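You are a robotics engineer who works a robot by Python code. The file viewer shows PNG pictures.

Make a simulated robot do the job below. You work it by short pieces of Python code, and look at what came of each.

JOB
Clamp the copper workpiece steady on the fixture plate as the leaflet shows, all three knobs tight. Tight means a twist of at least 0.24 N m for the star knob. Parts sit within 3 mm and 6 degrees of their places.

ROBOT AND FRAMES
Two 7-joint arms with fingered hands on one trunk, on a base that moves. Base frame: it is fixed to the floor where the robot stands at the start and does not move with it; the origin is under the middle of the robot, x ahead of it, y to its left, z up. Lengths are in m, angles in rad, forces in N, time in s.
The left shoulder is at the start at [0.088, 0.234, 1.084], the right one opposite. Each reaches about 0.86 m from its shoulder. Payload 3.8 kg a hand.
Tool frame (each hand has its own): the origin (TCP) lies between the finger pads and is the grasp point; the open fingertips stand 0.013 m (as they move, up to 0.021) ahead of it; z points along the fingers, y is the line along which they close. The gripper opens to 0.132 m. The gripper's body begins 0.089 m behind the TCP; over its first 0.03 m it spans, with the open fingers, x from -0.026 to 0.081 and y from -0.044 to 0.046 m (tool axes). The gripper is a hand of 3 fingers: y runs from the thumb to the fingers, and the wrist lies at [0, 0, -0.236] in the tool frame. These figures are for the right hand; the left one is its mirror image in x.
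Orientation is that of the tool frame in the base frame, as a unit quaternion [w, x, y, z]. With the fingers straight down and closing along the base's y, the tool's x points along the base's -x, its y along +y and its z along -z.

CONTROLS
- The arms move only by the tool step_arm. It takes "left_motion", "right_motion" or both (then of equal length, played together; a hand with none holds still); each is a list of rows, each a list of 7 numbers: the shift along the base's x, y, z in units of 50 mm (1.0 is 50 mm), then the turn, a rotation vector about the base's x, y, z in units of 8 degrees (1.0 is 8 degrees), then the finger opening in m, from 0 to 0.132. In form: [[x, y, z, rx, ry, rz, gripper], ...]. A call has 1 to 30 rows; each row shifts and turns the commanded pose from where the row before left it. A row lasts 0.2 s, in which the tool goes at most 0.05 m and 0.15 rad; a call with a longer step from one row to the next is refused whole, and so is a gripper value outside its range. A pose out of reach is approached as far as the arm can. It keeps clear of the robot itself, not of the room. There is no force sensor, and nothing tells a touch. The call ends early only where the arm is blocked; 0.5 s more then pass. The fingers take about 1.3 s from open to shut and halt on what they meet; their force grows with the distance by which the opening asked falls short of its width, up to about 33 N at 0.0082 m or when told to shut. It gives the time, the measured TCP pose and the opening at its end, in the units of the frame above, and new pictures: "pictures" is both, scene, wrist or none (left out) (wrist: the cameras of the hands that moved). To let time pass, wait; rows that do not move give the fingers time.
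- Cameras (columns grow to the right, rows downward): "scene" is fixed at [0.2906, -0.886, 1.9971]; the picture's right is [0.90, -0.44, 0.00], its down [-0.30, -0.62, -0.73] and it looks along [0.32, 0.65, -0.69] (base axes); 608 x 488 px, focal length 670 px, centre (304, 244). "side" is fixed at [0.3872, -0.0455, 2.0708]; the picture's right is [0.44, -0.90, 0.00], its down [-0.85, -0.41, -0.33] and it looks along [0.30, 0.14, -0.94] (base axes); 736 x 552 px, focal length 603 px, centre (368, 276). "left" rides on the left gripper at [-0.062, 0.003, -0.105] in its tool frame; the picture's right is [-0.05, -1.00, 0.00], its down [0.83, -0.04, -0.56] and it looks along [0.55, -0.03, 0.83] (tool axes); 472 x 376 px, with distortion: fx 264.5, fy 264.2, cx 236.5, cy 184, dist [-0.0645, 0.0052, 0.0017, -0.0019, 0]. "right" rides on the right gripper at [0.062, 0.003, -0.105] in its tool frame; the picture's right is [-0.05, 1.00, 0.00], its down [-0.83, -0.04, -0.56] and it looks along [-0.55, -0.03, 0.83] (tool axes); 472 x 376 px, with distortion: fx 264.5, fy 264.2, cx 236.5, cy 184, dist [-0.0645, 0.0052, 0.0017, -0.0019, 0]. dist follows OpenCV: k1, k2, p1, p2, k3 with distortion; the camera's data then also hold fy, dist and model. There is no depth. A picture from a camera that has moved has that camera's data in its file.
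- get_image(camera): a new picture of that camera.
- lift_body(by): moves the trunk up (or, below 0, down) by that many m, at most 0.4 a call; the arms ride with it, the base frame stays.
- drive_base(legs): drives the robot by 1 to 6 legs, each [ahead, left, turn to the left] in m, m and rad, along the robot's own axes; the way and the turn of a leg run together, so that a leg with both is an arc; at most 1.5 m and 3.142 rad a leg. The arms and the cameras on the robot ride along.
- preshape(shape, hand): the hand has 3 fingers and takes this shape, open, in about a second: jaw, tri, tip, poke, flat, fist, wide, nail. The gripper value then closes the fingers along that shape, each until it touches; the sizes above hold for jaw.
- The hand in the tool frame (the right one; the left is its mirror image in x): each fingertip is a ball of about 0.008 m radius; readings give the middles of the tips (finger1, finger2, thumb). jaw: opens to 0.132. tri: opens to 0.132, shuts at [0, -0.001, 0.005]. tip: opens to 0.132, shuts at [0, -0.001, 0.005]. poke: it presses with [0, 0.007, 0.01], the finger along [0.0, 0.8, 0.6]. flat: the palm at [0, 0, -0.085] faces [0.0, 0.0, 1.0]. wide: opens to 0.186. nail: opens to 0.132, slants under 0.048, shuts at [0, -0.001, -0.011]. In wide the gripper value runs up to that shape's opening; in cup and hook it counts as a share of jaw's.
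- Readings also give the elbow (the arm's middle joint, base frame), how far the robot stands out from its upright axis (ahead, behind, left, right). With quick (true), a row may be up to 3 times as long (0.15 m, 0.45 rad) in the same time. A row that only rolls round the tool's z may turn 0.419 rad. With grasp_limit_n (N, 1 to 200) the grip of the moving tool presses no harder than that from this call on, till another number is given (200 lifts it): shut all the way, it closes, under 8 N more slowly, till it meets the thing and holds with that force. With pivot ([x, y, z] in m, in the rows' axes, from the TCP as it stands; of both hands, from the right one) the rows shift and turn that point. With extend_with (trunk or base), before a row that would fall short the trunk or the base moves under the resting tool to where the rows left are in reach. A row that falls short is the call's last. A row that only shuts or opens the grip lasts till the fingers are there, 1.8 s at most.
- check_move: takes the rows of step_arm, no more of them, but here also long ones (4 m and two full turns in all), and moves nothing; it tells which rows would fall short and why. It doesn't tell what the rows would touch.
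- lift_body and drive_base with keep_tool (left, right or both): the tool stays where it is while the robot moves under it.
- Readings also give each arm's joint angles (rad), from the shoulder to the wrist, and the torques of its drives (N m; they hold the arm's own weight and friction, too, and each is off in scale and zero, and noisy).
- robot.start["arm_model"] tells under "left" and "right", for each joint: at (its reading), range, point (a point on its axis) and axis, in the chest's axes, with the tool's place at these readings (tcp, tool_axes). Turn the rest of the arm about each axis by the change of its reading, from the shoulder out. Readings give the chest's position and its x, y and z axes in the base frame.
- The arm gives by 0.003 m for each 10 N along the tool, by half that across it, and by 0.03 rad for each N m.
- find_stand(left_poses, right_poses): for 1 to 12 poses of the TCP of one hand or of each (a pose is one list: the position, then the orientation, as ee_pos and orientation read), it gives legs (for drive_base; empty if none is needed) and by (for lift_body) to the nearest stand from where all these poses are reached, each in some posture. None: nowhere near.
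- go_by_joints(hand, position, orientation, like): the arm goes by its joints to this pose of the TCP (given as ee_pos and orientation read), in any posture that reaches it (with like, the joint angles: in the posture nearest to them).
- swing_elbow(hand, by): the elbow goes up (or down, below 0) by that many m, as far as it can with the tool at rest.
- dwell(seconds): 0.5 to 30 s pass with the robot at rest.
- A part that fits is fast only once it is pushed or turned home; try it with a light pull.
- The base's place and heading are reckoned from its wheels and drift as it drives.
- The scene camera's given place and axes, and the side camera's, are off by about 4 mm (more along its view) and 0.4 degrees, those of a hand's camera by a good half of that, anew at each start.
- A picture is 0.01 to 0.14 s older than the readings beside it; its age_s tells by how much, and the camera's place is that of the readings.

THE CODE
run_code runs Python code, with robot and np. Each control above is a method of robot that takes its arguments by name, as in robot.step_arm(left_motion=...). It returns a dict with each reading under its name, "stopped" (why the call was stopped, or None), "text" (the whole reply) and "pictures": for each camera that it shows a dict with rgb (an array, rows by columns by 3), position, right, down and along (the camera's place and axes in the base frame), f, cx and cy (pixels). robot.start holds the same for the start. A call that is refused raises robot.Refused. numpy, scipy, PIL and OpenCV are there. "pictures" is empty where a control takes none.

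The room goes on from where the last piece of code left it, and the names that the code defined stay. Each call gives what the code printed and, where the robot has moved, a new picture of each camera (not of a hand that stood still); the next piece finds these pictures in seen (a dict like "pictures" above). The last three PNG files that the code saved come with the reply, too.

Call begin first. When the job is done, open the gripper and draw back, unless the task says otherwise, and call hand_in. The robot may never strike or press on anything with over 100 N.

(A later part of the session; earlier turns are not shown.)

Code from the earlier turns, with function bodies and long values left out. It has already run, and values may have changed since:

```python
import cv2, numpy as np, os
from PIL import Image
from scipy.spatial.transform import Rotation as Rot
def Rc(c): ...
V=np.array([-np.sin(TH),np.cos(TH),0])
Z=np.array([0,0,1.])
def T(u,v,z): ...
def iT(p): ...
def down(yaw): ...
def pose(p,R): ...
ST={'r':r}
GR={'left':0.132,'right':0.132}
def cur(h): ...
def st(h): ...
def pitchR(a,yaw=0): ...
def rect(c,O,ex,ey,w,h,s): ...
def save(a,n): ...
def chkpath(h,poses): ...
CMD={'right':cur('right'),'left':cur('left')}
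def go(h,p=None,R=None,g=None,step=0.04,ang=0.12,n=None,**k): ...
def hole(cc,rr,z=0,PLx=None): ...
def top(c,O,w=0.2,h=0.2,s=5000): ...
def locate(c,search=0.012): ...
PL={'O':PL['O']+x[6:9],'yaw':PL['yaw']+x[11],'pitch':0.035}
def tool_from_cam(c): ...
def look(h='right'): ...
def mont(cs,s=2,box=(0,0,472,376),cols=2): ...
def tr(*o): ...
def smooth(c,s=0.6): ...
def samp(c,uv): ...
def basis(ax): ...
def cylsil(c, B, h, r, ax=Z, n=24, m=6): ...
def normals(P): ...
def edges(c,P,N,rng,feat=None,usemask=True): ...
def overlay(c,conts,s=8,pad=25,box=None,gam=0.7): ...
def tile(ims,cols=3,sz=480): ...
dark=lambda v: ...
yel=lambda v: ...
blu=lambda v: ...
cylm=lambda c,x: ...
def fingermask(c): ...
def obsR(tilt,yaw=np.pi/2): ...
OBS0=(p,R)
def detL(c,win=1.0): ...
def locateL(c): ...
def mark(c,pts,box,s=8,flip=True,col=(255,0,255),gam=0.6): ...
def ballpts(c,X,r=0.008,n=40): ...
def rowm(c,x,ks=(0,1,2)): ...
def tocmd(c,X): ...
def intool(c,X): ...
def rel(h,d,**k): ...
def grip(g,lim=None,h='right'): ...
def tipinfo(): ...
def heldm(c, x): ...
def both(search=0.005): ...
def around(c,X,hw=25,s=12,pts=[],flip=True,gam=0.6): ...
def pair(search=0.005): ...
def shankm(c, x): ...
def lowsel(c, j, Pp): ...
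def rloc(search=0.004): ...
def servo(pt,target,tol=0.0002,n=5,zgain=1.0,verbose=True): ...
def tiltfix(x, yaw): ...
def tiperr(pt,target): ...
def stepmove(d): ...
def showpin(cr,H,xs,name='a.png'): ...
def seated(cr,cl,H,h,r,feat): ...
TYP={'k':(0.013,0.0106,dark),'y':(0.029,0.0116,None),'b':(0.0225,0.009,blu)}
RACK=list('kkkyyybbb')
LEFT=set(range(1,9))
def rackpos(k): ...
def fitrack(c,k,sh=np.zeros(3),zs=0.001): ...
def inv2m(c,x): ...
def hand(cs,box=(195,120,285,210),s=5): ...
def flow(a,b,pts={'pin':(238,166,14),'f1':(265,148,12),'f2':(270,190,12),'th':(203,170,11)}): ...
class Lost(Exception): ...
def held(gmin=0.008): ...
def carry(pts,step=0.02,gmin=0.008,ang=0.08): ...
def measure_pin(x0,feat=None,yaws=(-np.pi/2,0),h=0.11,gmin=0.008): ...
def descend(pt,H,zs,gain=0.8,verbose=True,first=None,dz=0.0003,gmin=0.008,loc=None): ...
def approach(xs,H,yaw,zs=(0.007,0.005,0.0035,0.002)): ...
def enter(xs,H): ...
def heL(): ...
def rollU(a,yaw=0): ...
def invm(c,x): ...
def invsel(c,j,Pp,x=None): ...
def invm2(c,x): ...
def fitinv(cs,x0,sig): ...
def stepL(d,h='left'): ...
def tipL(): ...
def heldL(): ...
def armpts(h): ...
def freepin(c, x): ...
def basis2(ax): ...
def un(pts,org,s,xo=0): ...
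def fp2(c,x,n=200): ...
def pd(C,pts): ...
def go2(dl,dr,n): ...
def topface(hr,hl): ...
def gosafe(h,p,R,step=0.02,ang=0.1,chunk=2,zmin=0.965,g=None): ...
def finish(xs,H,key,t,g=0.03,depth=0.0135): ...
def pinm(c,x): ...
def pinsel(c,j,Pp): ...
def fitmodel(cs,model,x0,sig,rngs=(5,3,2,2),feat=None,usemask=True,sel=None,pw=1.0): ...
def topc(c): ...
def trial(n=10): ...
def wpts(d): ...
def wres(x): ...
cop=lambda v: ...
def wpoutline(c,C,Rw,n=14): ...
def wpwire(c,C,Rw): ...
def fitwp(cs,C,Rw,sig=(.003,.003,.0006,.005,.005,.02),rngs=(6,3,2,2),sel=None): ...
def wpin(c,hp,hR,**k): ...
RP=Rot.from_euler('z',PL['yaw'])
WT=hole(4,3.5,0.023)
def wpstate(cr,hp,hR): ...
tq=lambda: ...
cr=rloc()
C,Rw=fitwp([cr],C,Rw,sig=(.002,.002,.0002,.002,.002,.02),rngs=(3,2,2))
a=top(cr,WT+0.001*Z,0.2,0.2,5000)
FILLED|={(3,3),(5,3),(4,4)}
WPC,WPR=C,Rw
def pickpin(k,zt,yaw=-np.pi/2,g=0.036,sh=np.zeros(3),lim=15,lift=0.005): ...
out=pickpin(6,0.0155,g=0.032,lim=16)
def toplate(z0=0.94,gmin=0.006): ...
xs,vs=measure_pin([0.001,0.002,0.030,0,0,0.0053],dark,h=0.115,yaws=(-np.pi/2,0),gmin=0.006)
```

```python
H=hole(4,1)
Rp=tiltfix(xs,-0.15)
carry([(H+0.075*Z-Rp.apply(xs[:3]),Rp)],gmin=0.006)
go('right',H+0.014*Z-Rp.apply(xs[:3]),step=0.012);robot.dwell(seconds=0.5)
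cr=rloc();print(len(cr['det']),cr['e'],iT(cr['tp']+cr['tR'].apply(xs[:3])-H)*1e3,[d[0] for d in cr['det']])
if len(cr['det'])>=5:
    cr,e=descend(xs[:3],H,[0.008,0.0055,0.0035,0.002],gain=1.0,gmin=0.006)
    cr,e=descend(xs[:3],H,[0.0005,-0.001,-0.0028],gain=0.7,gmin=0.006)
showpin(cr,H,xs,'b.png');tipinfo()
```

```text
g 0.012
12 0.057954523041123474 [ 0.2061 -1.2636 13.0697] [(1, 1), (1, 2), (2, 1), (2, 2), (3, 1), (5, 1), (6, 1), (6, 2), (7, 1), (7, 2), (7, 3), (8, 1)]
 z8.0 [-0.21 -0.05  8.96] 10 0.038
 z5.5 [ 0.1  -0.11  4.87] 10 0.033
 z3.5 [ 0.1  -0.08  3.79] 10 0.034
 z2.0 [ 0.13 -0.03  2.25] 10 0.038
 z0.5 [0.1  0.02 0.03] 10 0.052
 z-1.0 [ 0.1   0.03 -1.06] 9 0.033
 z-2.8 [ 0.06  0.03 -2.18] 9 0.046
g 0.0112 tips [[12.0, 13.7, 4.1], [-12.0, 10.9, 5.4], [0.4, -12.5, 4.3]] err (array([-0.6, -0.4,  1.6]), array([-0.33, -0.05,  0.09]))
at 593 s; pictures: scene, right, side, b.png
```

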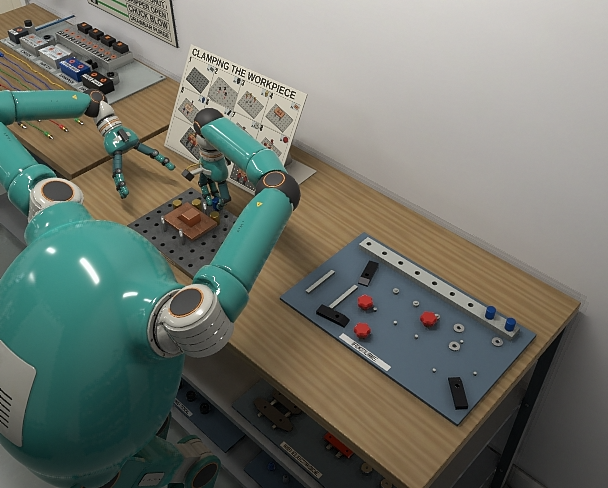

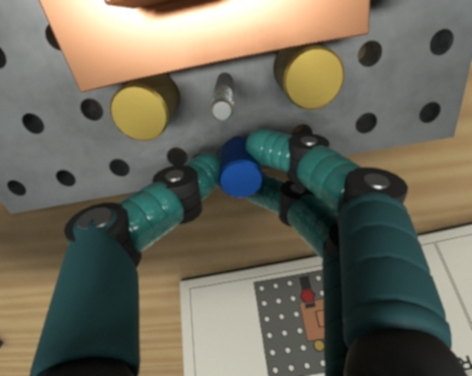

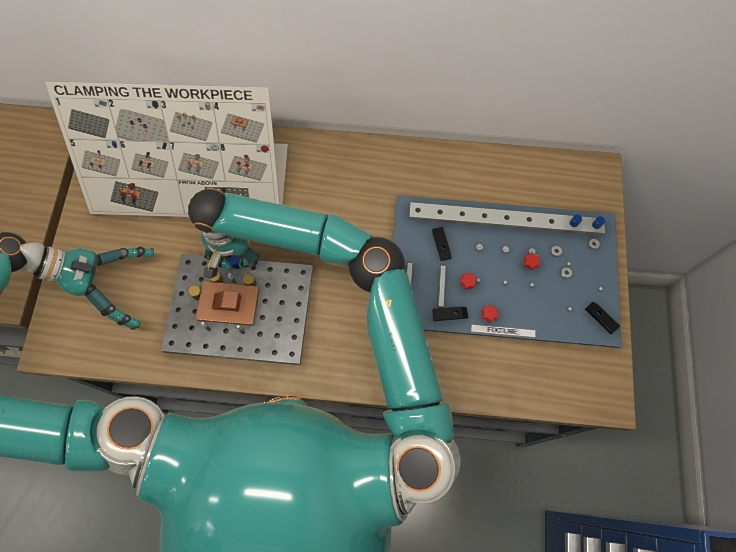

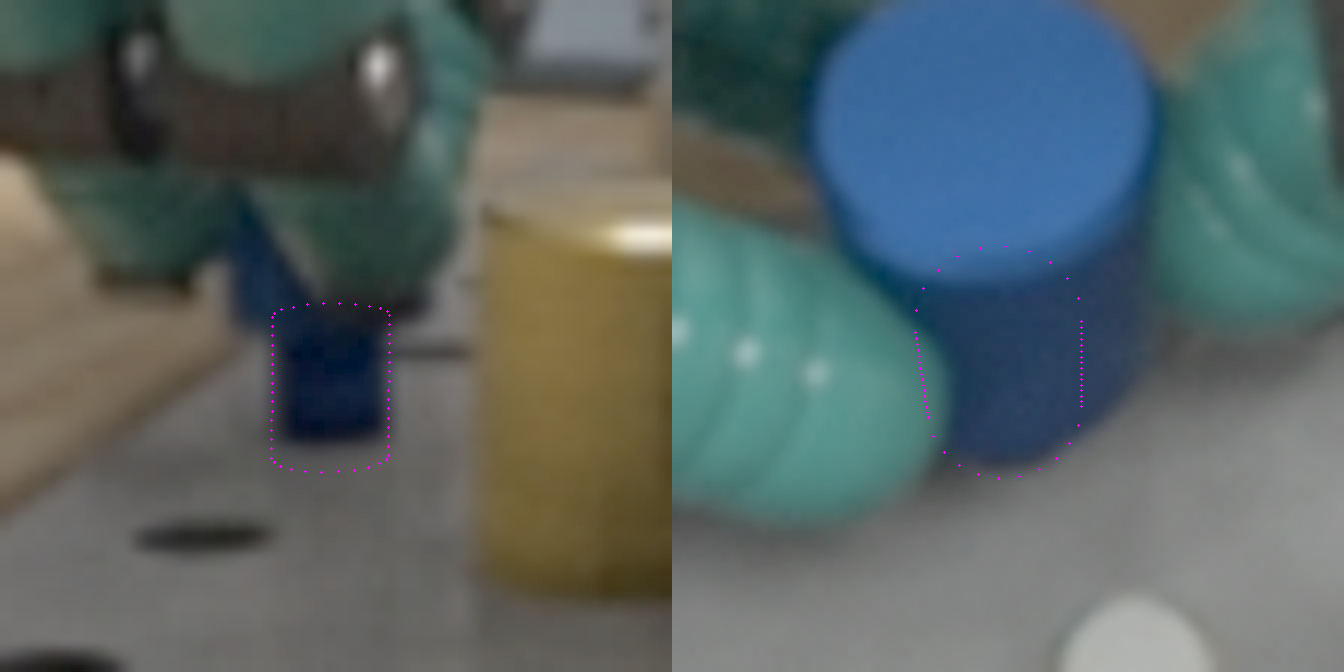

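```python
_d=descend
def descend(pt,H,zs,gmin=0.006,**k): return _d(pt,H,zs,gmin=gmin,**k)
cr,cl=finish(xs,H,(4,1),'b',g=0.026,depth=0.0138)
Image.open('a.png').save('c.png')
go('right',T(0.76,-0.05,0.99),g=0.032)
out=pickpin(7,0.0155,g=0.032,lim=16,sh=T(0,0,0));st('right')
save(hand(out,(190,120,290,220),4),'b.png')
```

```text
z-6.0 [ 0.08  0.15 -5.87] 8 0.037
 z-9.9 [ 0.05  0.11 -9.66] 8 0.045
 z-13.8 [ -0.06   0.02 -13.65] 7 0.035
seat [ 0.1839 -0.2361  0.6263 22.6348  9.3253] top 23.26106646434077 0.16532529995779077 112
 rack 7 [2.01 0.19 0.9 ] 0.172 119 in tool [ 0.25  3.02 44.11]
 rack 7 [ 0.11  0.06 -0.22] 0.141 120 in tool [ 1.73  2.61 21.26]
 rack 7 [ 0.43  0.39 -0.17] 0.173 118 in tool [ 0.75  1.62 18.24]
 rack 7 [-0.11  0.   -0.44] 0.174 119 in tool [ 0.6   1.52 15.32]
g 0.013 tips [[11.8, 15.1, 5.3], [-11.9, 13.4, 5.4], [0.2, -12.9, 2.2]] err (array([ 0.4, -1.3,  0.4]), array([-0.06,  0.09,  0.18]))
g 0.0127 tips [[11.8, 15.1, 5.3], [-11.9, 13.4, 5.4], [0.4, -13.5, 4.6]] err (array([ 0.2, -2.4, -0.1]), array([-0.06,  0.09,  0.18]))
right uvz [ 0.9177 -0.5793  0.9065] rot [ -0.13   0.02 -89.82] g 0.0127 q [1.934, 1.222, -1.372, 0.522, 1.693, -1.655, -0.269]
at 611 s; pictures: scene, right, side, a.png, c.png, b.png
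```

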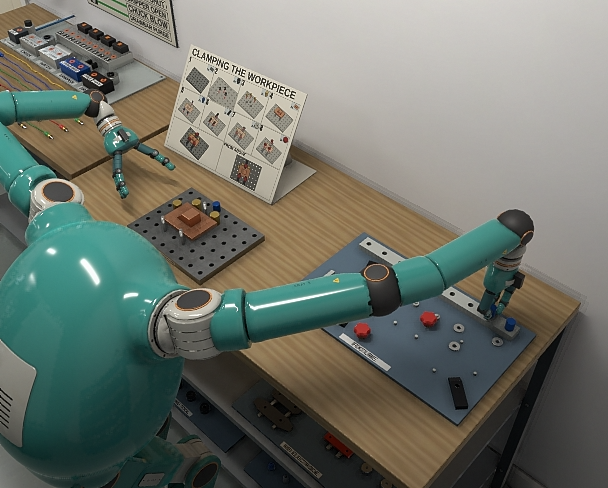

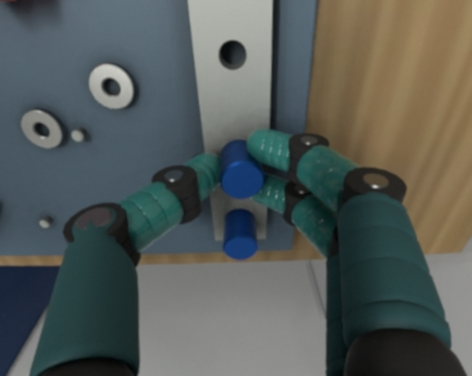

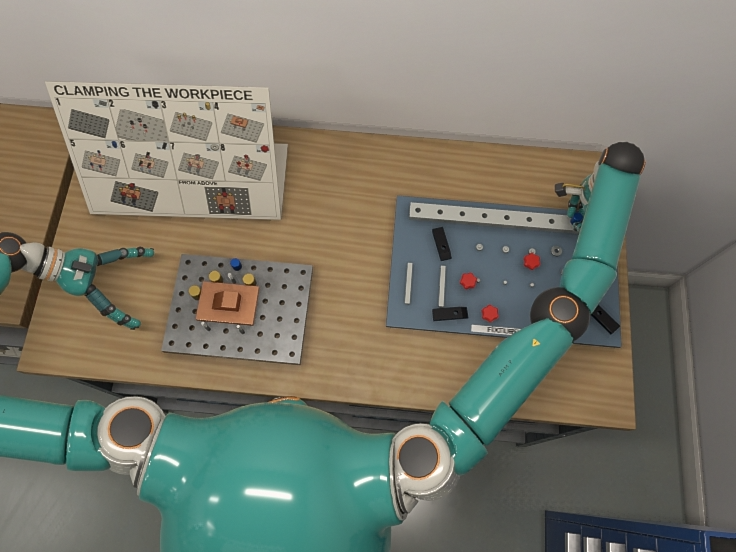

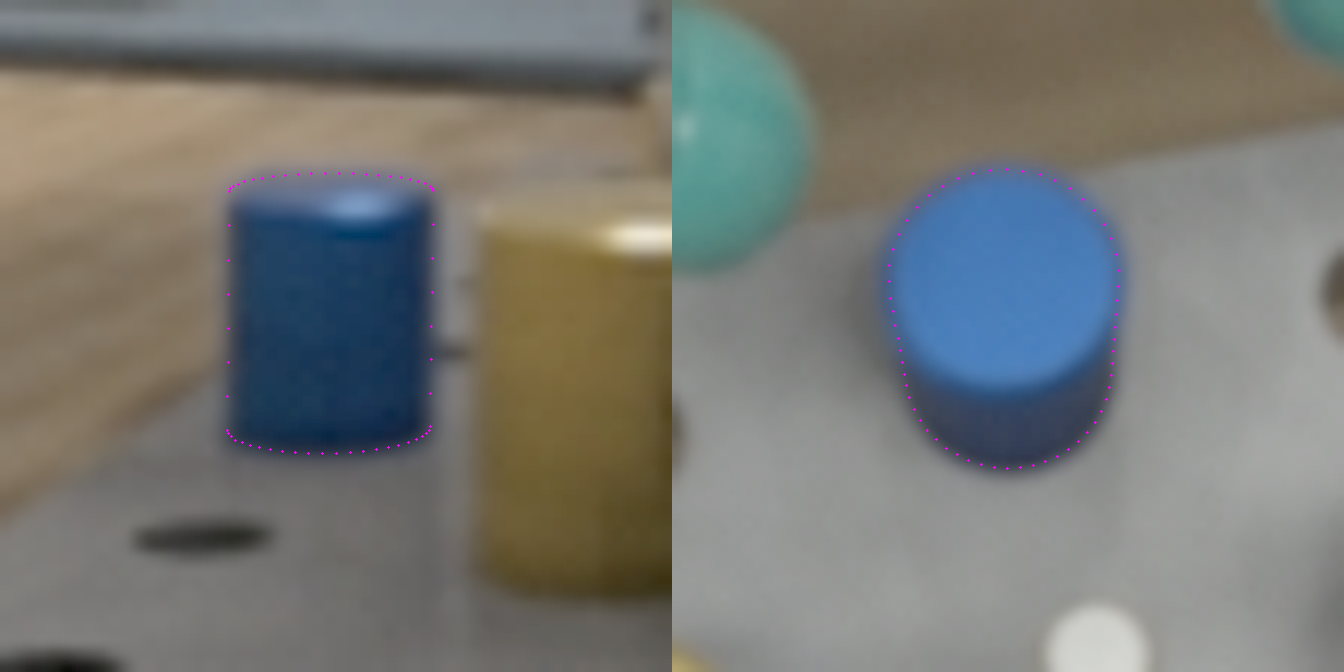

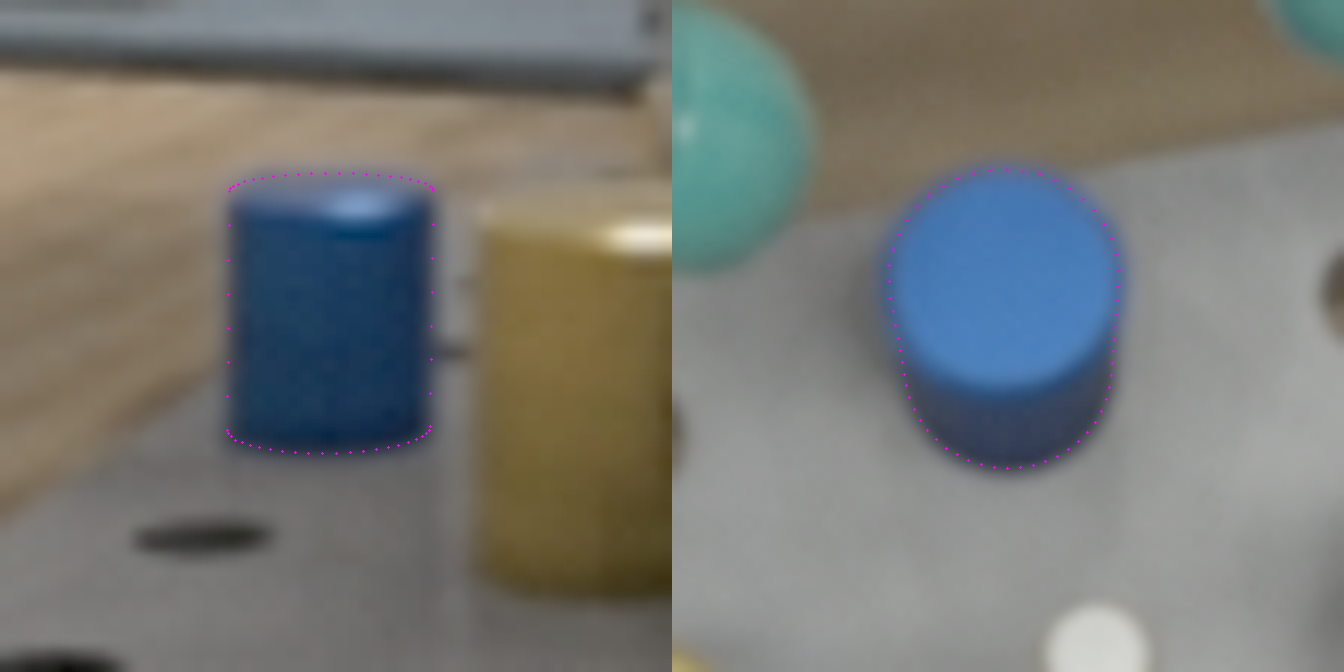

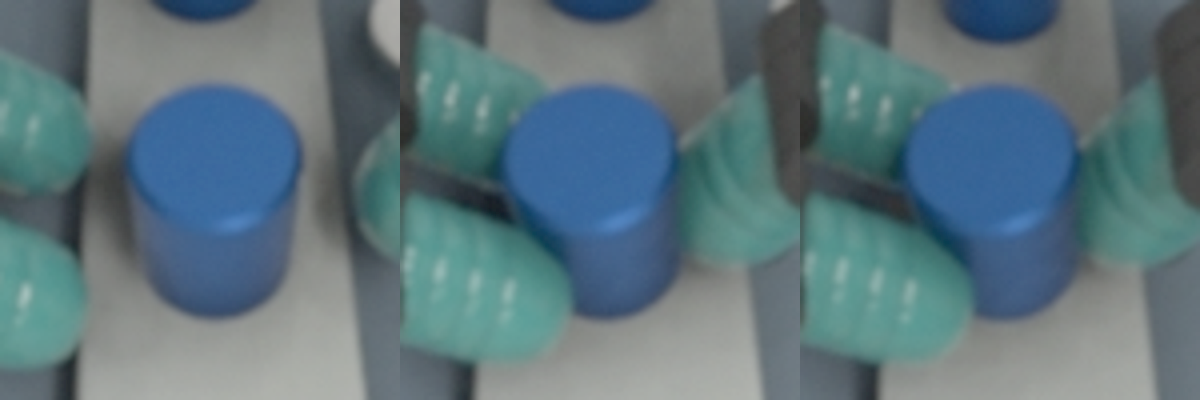

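```python
rel('right',0.02*Z,step=0.004);held(0.006);LEFT.discard(7)
toplate(0.935)
xs,vs=measure_pin([0.001,0.002,0.029,0,0,0.0053],dark,h=0.115,yaws=(-np.pi/2,0),gmin=0.006)
def putpin(xs,H,yaw):
    Rp=tiltfix(xs,yaw)
    t=chkpath('right',[(H+0.075*Z-Rp.apply(xs[:3]),Rp),(H-0.014*Z-Rp.apply(xs[:3]),Rp)]);print(t)
    if 'fall short' in t: raise Lost('reach')
    carry([(H+0.075*Z-Rp.apply(xs[:3]),Rp)],gmin=0.006)
    go('right',H+0.014*Z-Rp.apply(xs[:3]),step=0.012);robot.dwell(seconds=0.5)
    cr=rloc();print(len(cr['det']),cr['e'],iT(cr['tp']+cr['tR'].apply(xs[:3])-H)*1e3,[d[0] for d in cr['det']])
    if len(cr['det'])>=5:
        cr,e=descend(xs[:3],H,[0.008,0.0055,0.0035,0.002],gain=1.0)
        cr,e=descend(xs[:3],H,[0.0005,-0.001,-0.0028],gain=0.7)
    showpin(cr,H,xs,'b.png');tipinfo();st('right')
H=hole(3,6)
if abs(xs[2]-0.029)<0.003: putpin(xs,H,0)
```

```text
g 0.0126 g 0.0126 g 0.0127 g 0.0133
 g 0.0134
 g 0.0132
shank [ 0.6289  2.7505 28.4219] [ 0.813  -0.3013] 5.3407235106115465 0.07697212201508058 72
every row is in reach
 g 0.0129
11 0.06418318625395451 [ 1.0362 -0.4701 13.9082] [(1, 1), (1, 6), (2, 1), (4, 6), (5, 6), (6, 5), (6, 6), (7, 5), (7, 6), (8, 3), (8, 4)]
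 z8.0 [0.47 0.26 7.86] 10 0.094
 z5.5 [-0.33 -0.42  5.61] 10 0.057
 z3.5 [-0.25 -0.46  3.56] 10 0.058
 z2.0 [-0.16 -0.4   2.05] 8 0.046
 z0.5 [-0.02 -0.39  0.37] 8 0.045
 z-1.0 [-0.25  0.66 -1.22] 9 0.057
 z-2.8 [-0.16  0.47 -2.71] 8 0.043
g 0.0112 tips [[12.4, 14.1, 6.2], [-11.6, 11.4, 4.0], [-0.2, -13.7, 4.0]] err (array([ 0.7, -1.3,  1.2]), array([ 0.13,  0.15, -0.05]))
right uvz [0.5905 0.1645 0.9047] rot [-0.17  0.96 -0.05] g 0.0112 q [2.29, 0.12, -1.285, 1.578, 1.761, -1.545, 0.377]
at 637 s; pictures: scene, right, side, a.png, b.png
```

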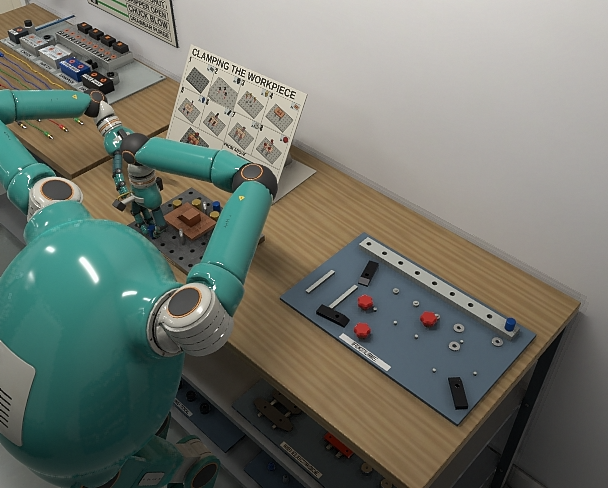

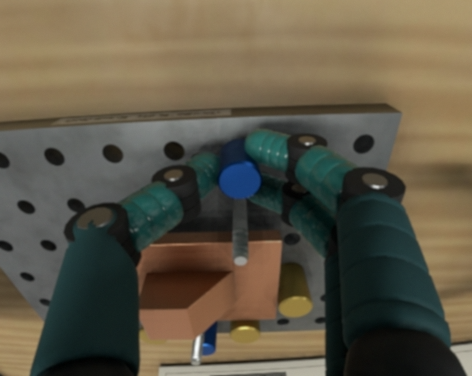

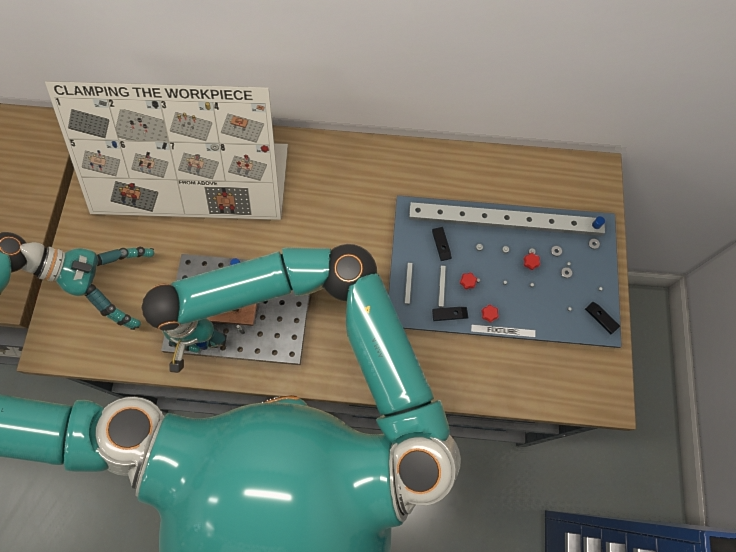

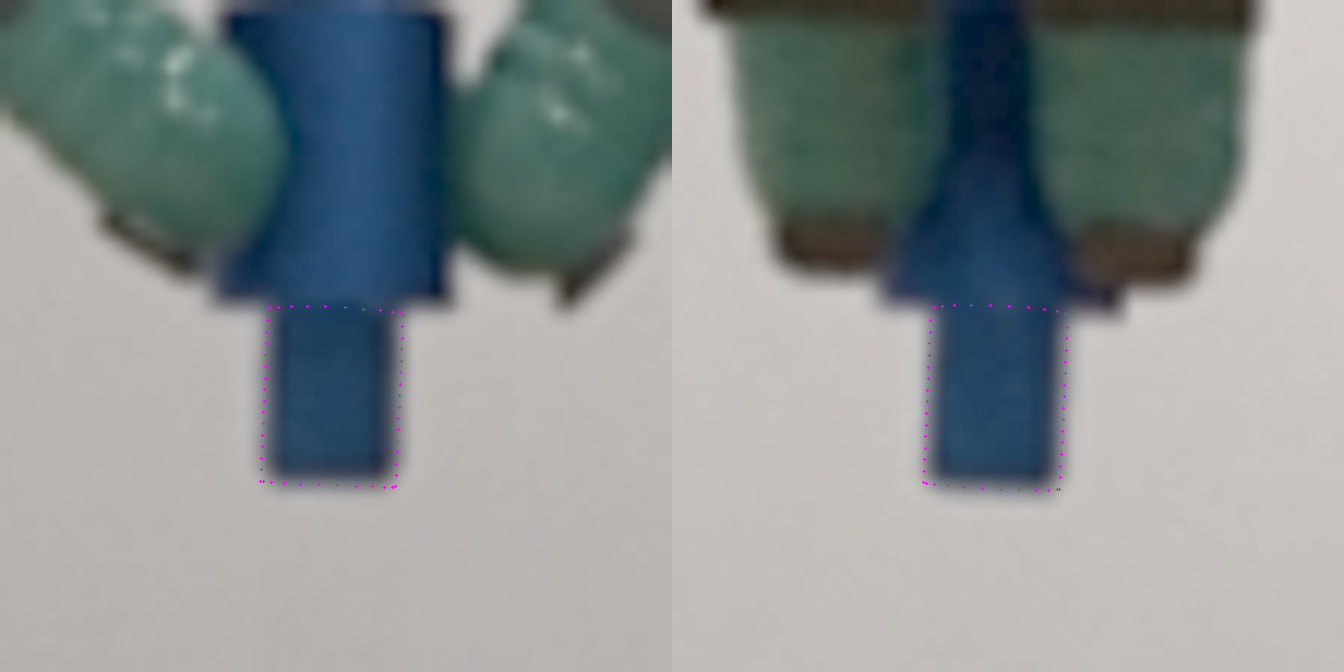

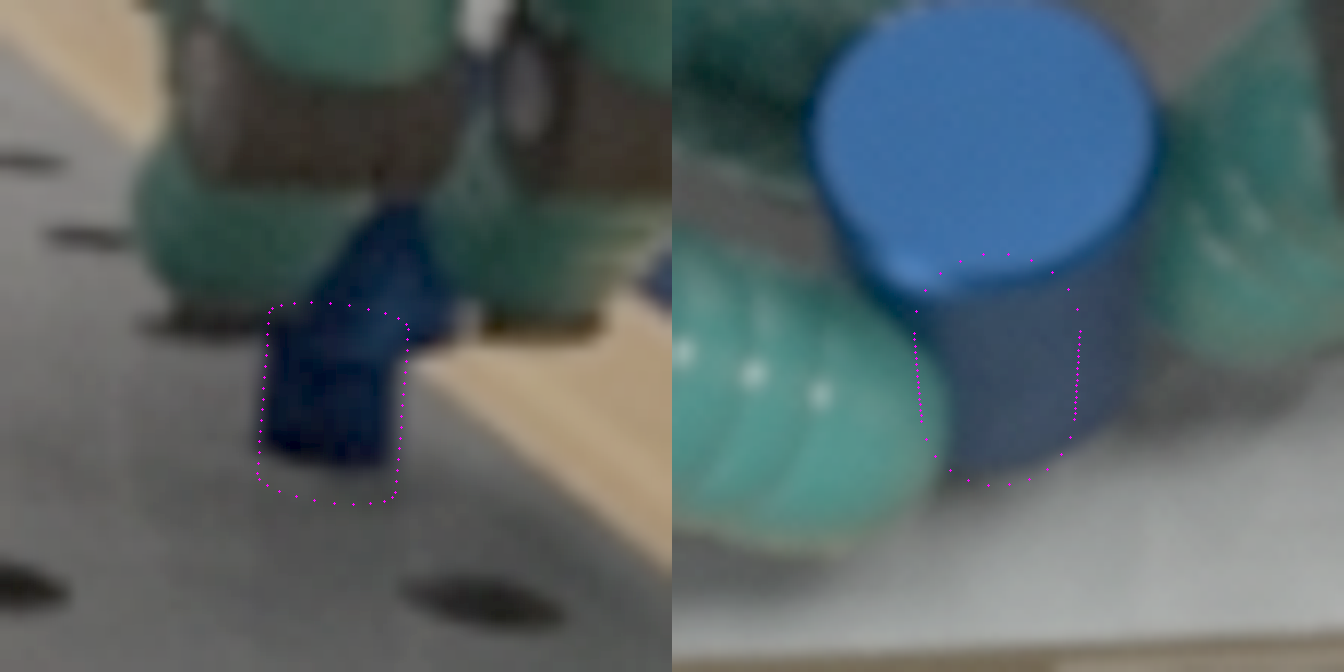

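```python
cr,cl=finish(xs,H,(3,6),'b',g=0.026,depth=0.0135)
go('right',T(0.60,0.09,0.97),g=0.1);go('right',T(0.565,0.09,0.93),pitchR(0.0));robot.dwell(seconds=0.5);c=look()
ev=hole(1,1)-hole(2,1);ev/=np.linalg.norm(ev)
save(rect(c,hole(4.5,6.5,-0.009),-ev,-Z,0.14,0.03,10000),'b.png')
go('right',T(0.62,0.05,0.985))
p=rackpos(8)
print(robot.find_stand(right_poses=[pose(p+0.015*Z,down(-np.pi/2)),pose(p+0.06*Z,down(-np.pi/2))])['text'])
```

```text
z-6.0 [-0.26  0.32 -6.51] 9 0.043
 z-9.8 [-0.22  0.23 -8.99] 8 0.052
 z-13.5 [ -0.36   0.11 -13.38] 8 0.102
seat [-0.1369  0.0131  0.5386 23.1308  9.2151] top 23.66931103043754 0.20360788153819037 114
legs: [[-0.075, -0.375, 0.0], [0.0, 0.0, 0.524]]
by: 0.0
at 646 s; pictures: scene, right, side, a.png, b.png
```

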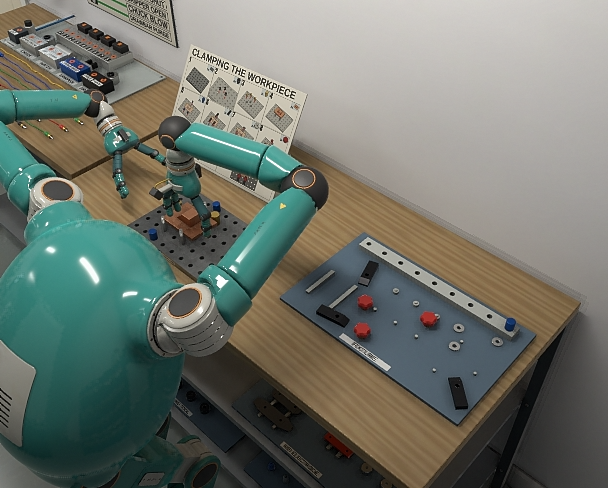

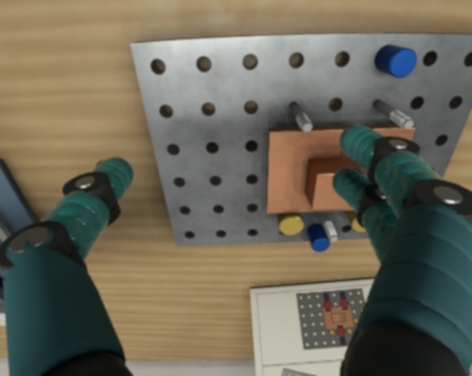

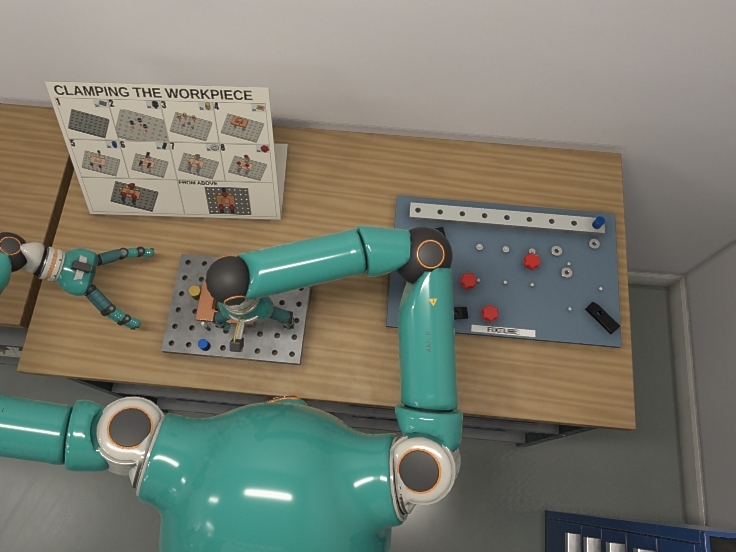

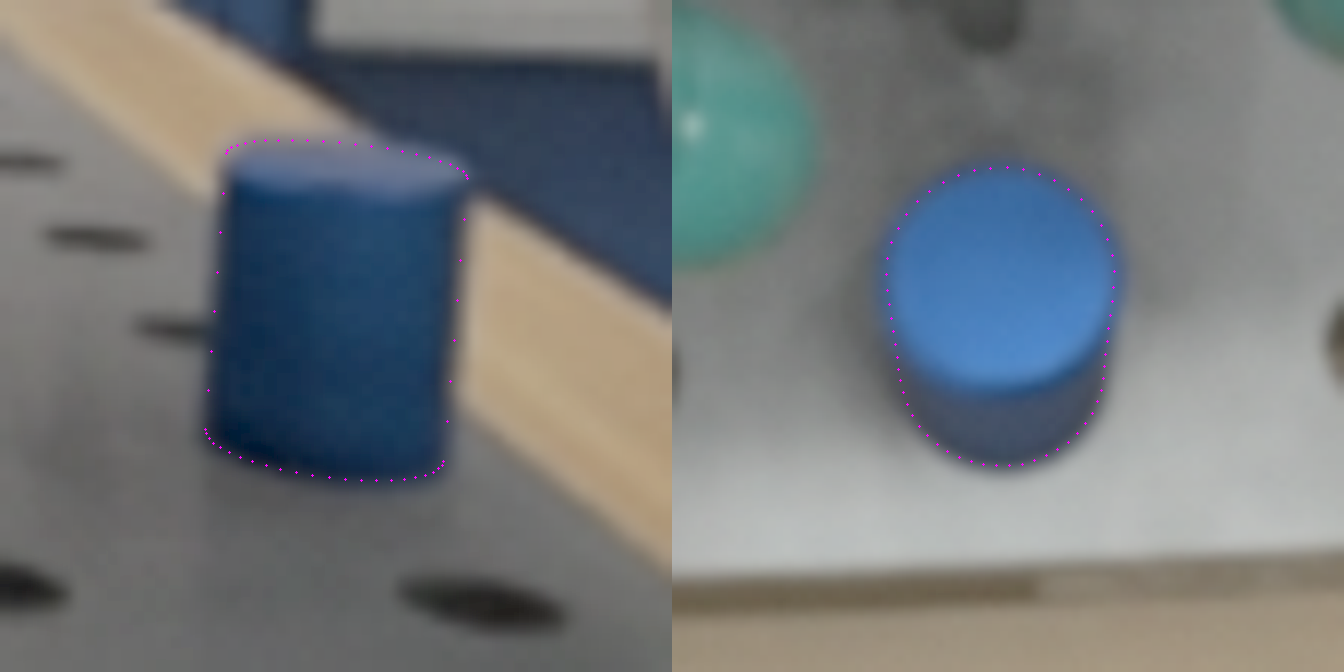

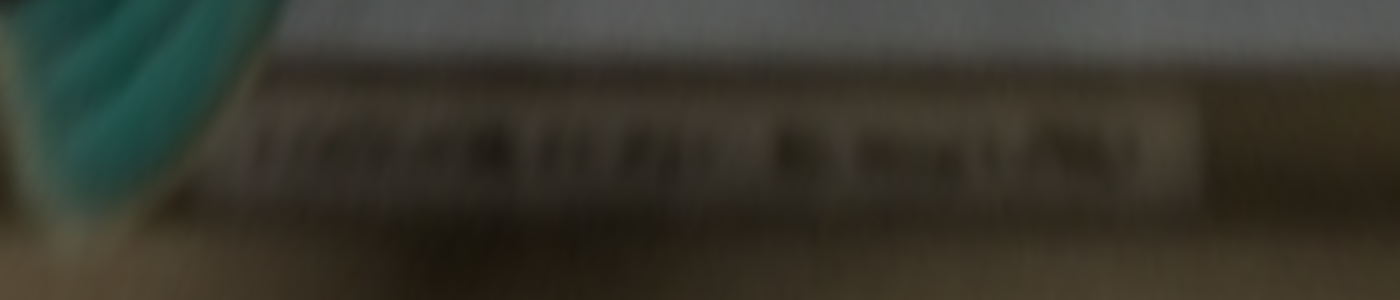

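```python
def after_drive():
    for h in('left','right'): CMD[h]=cur(h)
def register(n=2):
    global WT,RP,WPC,WPR
    ds=[];ys=[];cen=hole(4.5,3.5)
    for u,v,yaw in [(0.68,0.06,0),(0.70,0.10,-np.pi/2),(0.68,0.04,np.pi/2)][:n]:
        go('right',T(u,v,0.985),down(yaw),g=0.1);robot.dwell(seconds=0.5)
        c=look();l=locate(c,0.012);dR=Rot.from_matrix(Rc(c).T@Rc(l))
        ds.append(c['position']+dR.apply(cen-l['position'])-cen);ys.append(dR.as_rotvec()[2]);print(len(l['det']),round(l['e'],3),iT(ds[-1])*1e3,np.degrees(ys[-1]),iT(c['tp']-CMD['right'][0])*1e3)
    d=np.mean(ds,0);y=np.mean(ys);Ry=Rot.from_euler('z',y)
    f=lambda X:cen+d+Ry.apply(X-cen)
    PL['O']=f(PL['O']);PL['yaw']+=y;WT=f(WT);WPC=f(WPC);WPR=Ry*WPR;RP=Ry*RP
    return f
go('left',CMD['left'][0]+0.07*V)
r=robot.drive_base(legs=[[0.0,-0.07,0]]);ST['r']=r;print(r['stopped'],r['robot x, y, heading']);after_drive()
go('left',*OBS0);st('left')
f1=register(3);SH=f1(rackpos(8))-rackpos(8);print(iT(SH)*1e3)
p=rackpos(8)+SH
print(chkpath('right',[(T(0.82,-0.4,0.965),down(-np.pi/2)),(np.r_[p[:2],0.94],down(-np.pi/2)),(p+0.015*Z,down(-np.pi/2))])[:130])
for cc,rr in[(3,5),(5,5),(4,2),(3,3)]:
    print(cc,rr,chkpath('right',[(hole(cc,rr,0.11),down(0)),(hole(cc,rr,0.04),down(0))])[:100],'|',chkpath('right',[(hole(cc,rr,0.11),down(-np.pi/2)),(hole(cc,rr,0.04),down(-np.pi/2))])[:100])
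```

```text
None [0.3217, 0.0157, 0.357]
left uvz [0.683  0.2974 0.937 ] rot [-40.03  40.37  83.15] g 0.1319 q [1.751, 2.084, -1.623, 1.702, -0.354, 1.403, -0.278]
18 0.063 [ 0.0125 -0.5414  0.1416] -0.09522930446574696 [ 1.0829 -0.6153 -0.9656]
17 0.041 [ 0.2156 -0.7738 -0.1627] -0.08255631620235715 [ 0.1765 -0.1817 -0.8745]
21 0.053 [-0.0304 -2.0531 -0.1765] -0.045784457519349016 [ 0.7994 -0.1144 -0.8129]
[-0.8963 -1.4351 -0.0659]
right hand would fall short: row 4, 5, 6, 7, 8, 9, 10, 11 (row 4: joint 6, 7 at its end (1 is at the shoulder); short by 0.058 m a
3 5 every row is in reach | right hand would fall short: row 4, 5, 6, 7, 8 (row 4: joint 7 at its end (1 is at the shoulder); sh
5 5 every row is in reach | right hand would fall short: row 4, 5, 6, 7, 8 (row 4: joint 7 at its end (1 is at the shoulder); sh
4 2 every row is in reach | right hand would fall short: row 4, 5, 6, 7, 8 (row 4: joint 7 at its end (1 is at the shoulder); sh
3 3 every row is in reach | right hand would fall short: row 4, 5, 6, 7, 8 (row 4: joint 7 at its end (1 is at the shoulder); sh
at 661 s; pictures: scene, right, side
```

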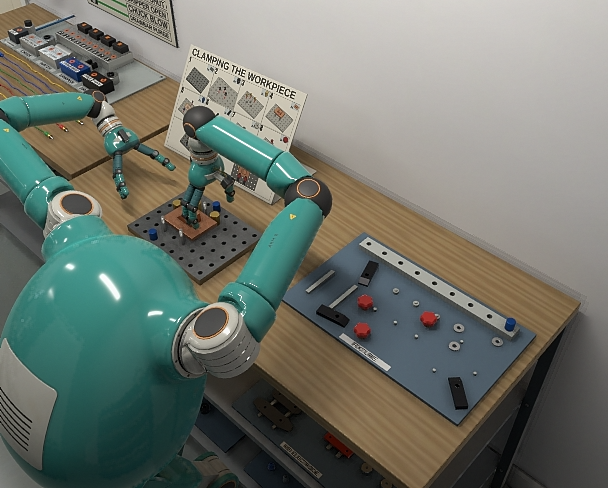

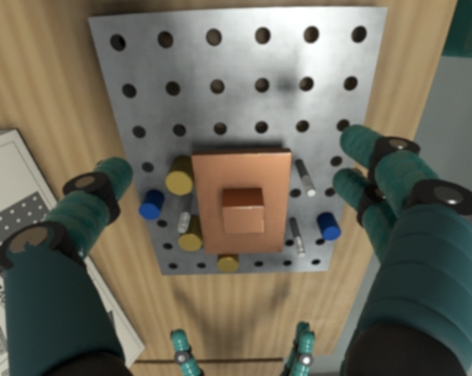

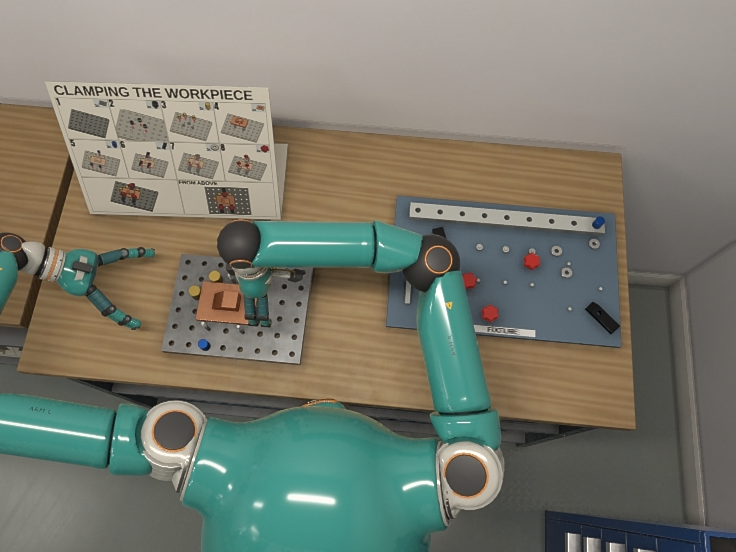

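```python
go('right',T(0.72,-0.05,0.985),down(0),g=0.032);go('right',T(0.78,-0.3,0.975),down(-1.0))
t=chkpath('right',[(T(0.85,-0.52,0.965),down(-np.pi/2)),(np.r_[p[:2],0.94],down(-np.pi/2)),(p+0.015*Z,down(-np.pi/2))]);print(t[:130])
if 'fall short' not in t:
    out=pickpin(8,0.0155,g=0.032,lim=16,sh=SH);st('right')
    save(hand(out,(190,120,290,220),4),'b.png')
```

```text
every row is in reach
 rack 8 [1.66 1.2  0.55] 0.142 58 in tool [ 0.89  2.54 42.36]
 rack 8 [0.82 0.3  0.8 ] 0.138 58 in tool [ 0.85  2.61 21.86]
 rack 8 [ 0.02 -0.02  0.55] 0.132 59 in tool [ 1.1   1.52 17.26]
 rack 8 [0.2  0.99 0.39] 0.125 58 in tool [ 1.24  1.49 14.82]
g 0.0123 tips [[12.4, 11.7, 5.0], [-12.2, 12.2, 4.8], [0.2, -15.4, 2.3]] err (array([ 1.6, -0. , -0.1]), array([-0.16,  0.03,  0.02]))
g 0.0116 tips [[11.2, 10.5, 4.9], [-12.2, 12.2, 4.8], [0.2, -15.4, 2.3]] err (array([ 0.9, -0.1, -0. ]), array([-0.16,  0.03,  0.02]))
right uvz [ 0.9165 -0.6264  0.9086] rot [ -0.15  -0.1  -89.98] g 0.0116 q [1.93, 1.267, -1.403, 0.684, 1.731, -1.628, -0.152]
at 676 s; pictures: scene, right, side, b.png
```

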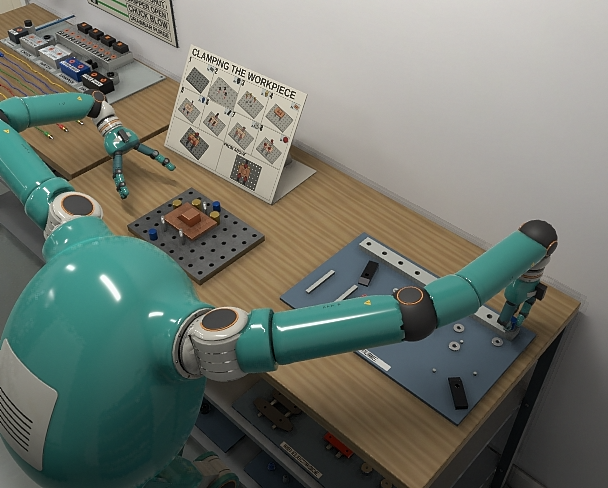

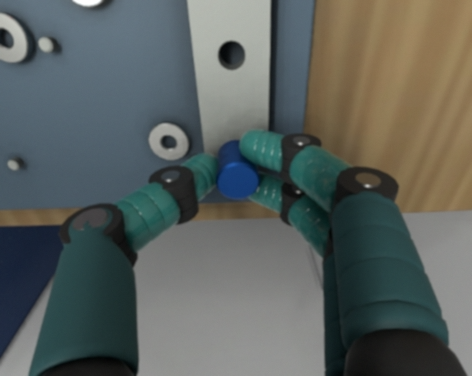

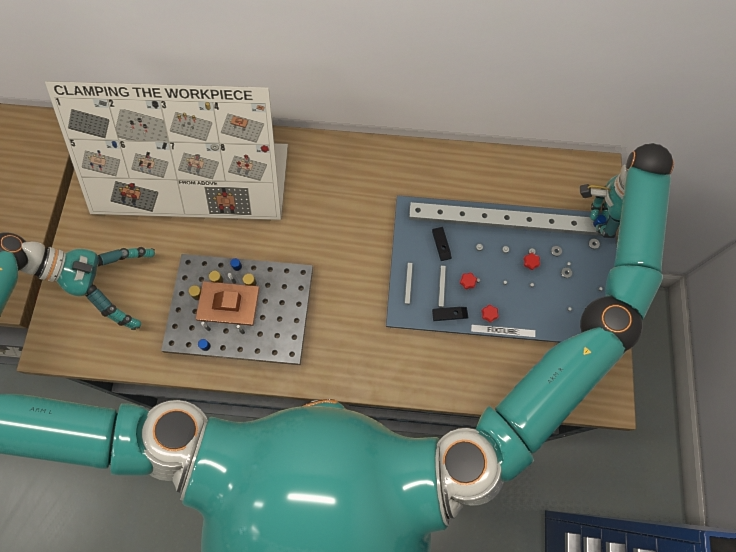

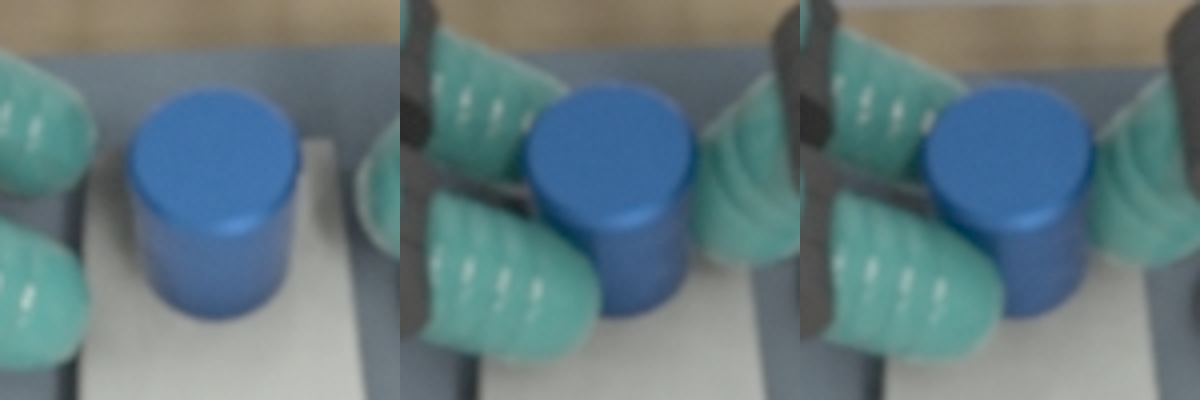

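```python
rel('right',0.02*Z,step=0.004);held(0.006);LEFT.discard(8)
print(iT(CMD['right'][0]), GR)
```

```text
[ 0.9156 -0.6263  0.9286] {'left': 0.132, 'right': 0.0}
at 678 s; pictures: scene, right, side
```

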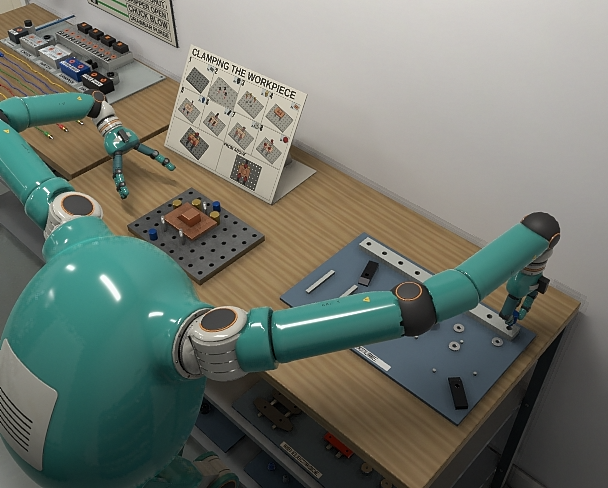

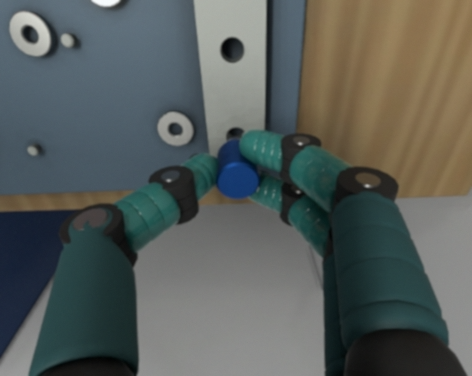

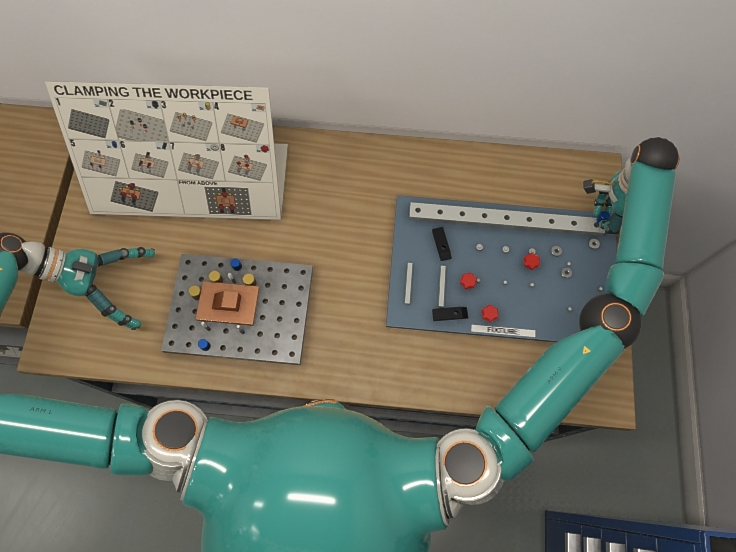

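```python
print(chkpath('right',[(T(0.8956,-0.506,0.935),down(-np.pi/2)),(T(0.8,-0.1,0.935),down(-np.pi/2)),(T(0.72,-0.04,0.96),down(-np.pi/2)),(T(0.70,0.06,0.99),down(-np.pi/2)),(hole(3,3,0.115),down(-np.pi/2)),(hole(3,3,0.115),down(0))]))
toplate(0.935)
xs,vs=measure_pin([0.0,0.001,0.029,0,0,0.0053],dark,h=0.115,yaws=(-np.pi/2,0),gmin=0.006)
st('right')
```

```text
every row is in reach
 g 0.0117 g 0.0117 g 0.0117 g 0.0117
 g 0.0117
 g 0.0117
shank [-0.1232  1.2149 30.2157] [0.641  1.0645] 5.392406098285251 0.07812913787987714 71
right uvz [0.6941 0.1654 0.9927] rot [0.02 0.11 0.18] g 0.0117 q [2.473, -0.115, -1.208, 0.726, 1.798, -1.721, -0.18]
at 693 s; pictures: scene, right, side, a.png
```

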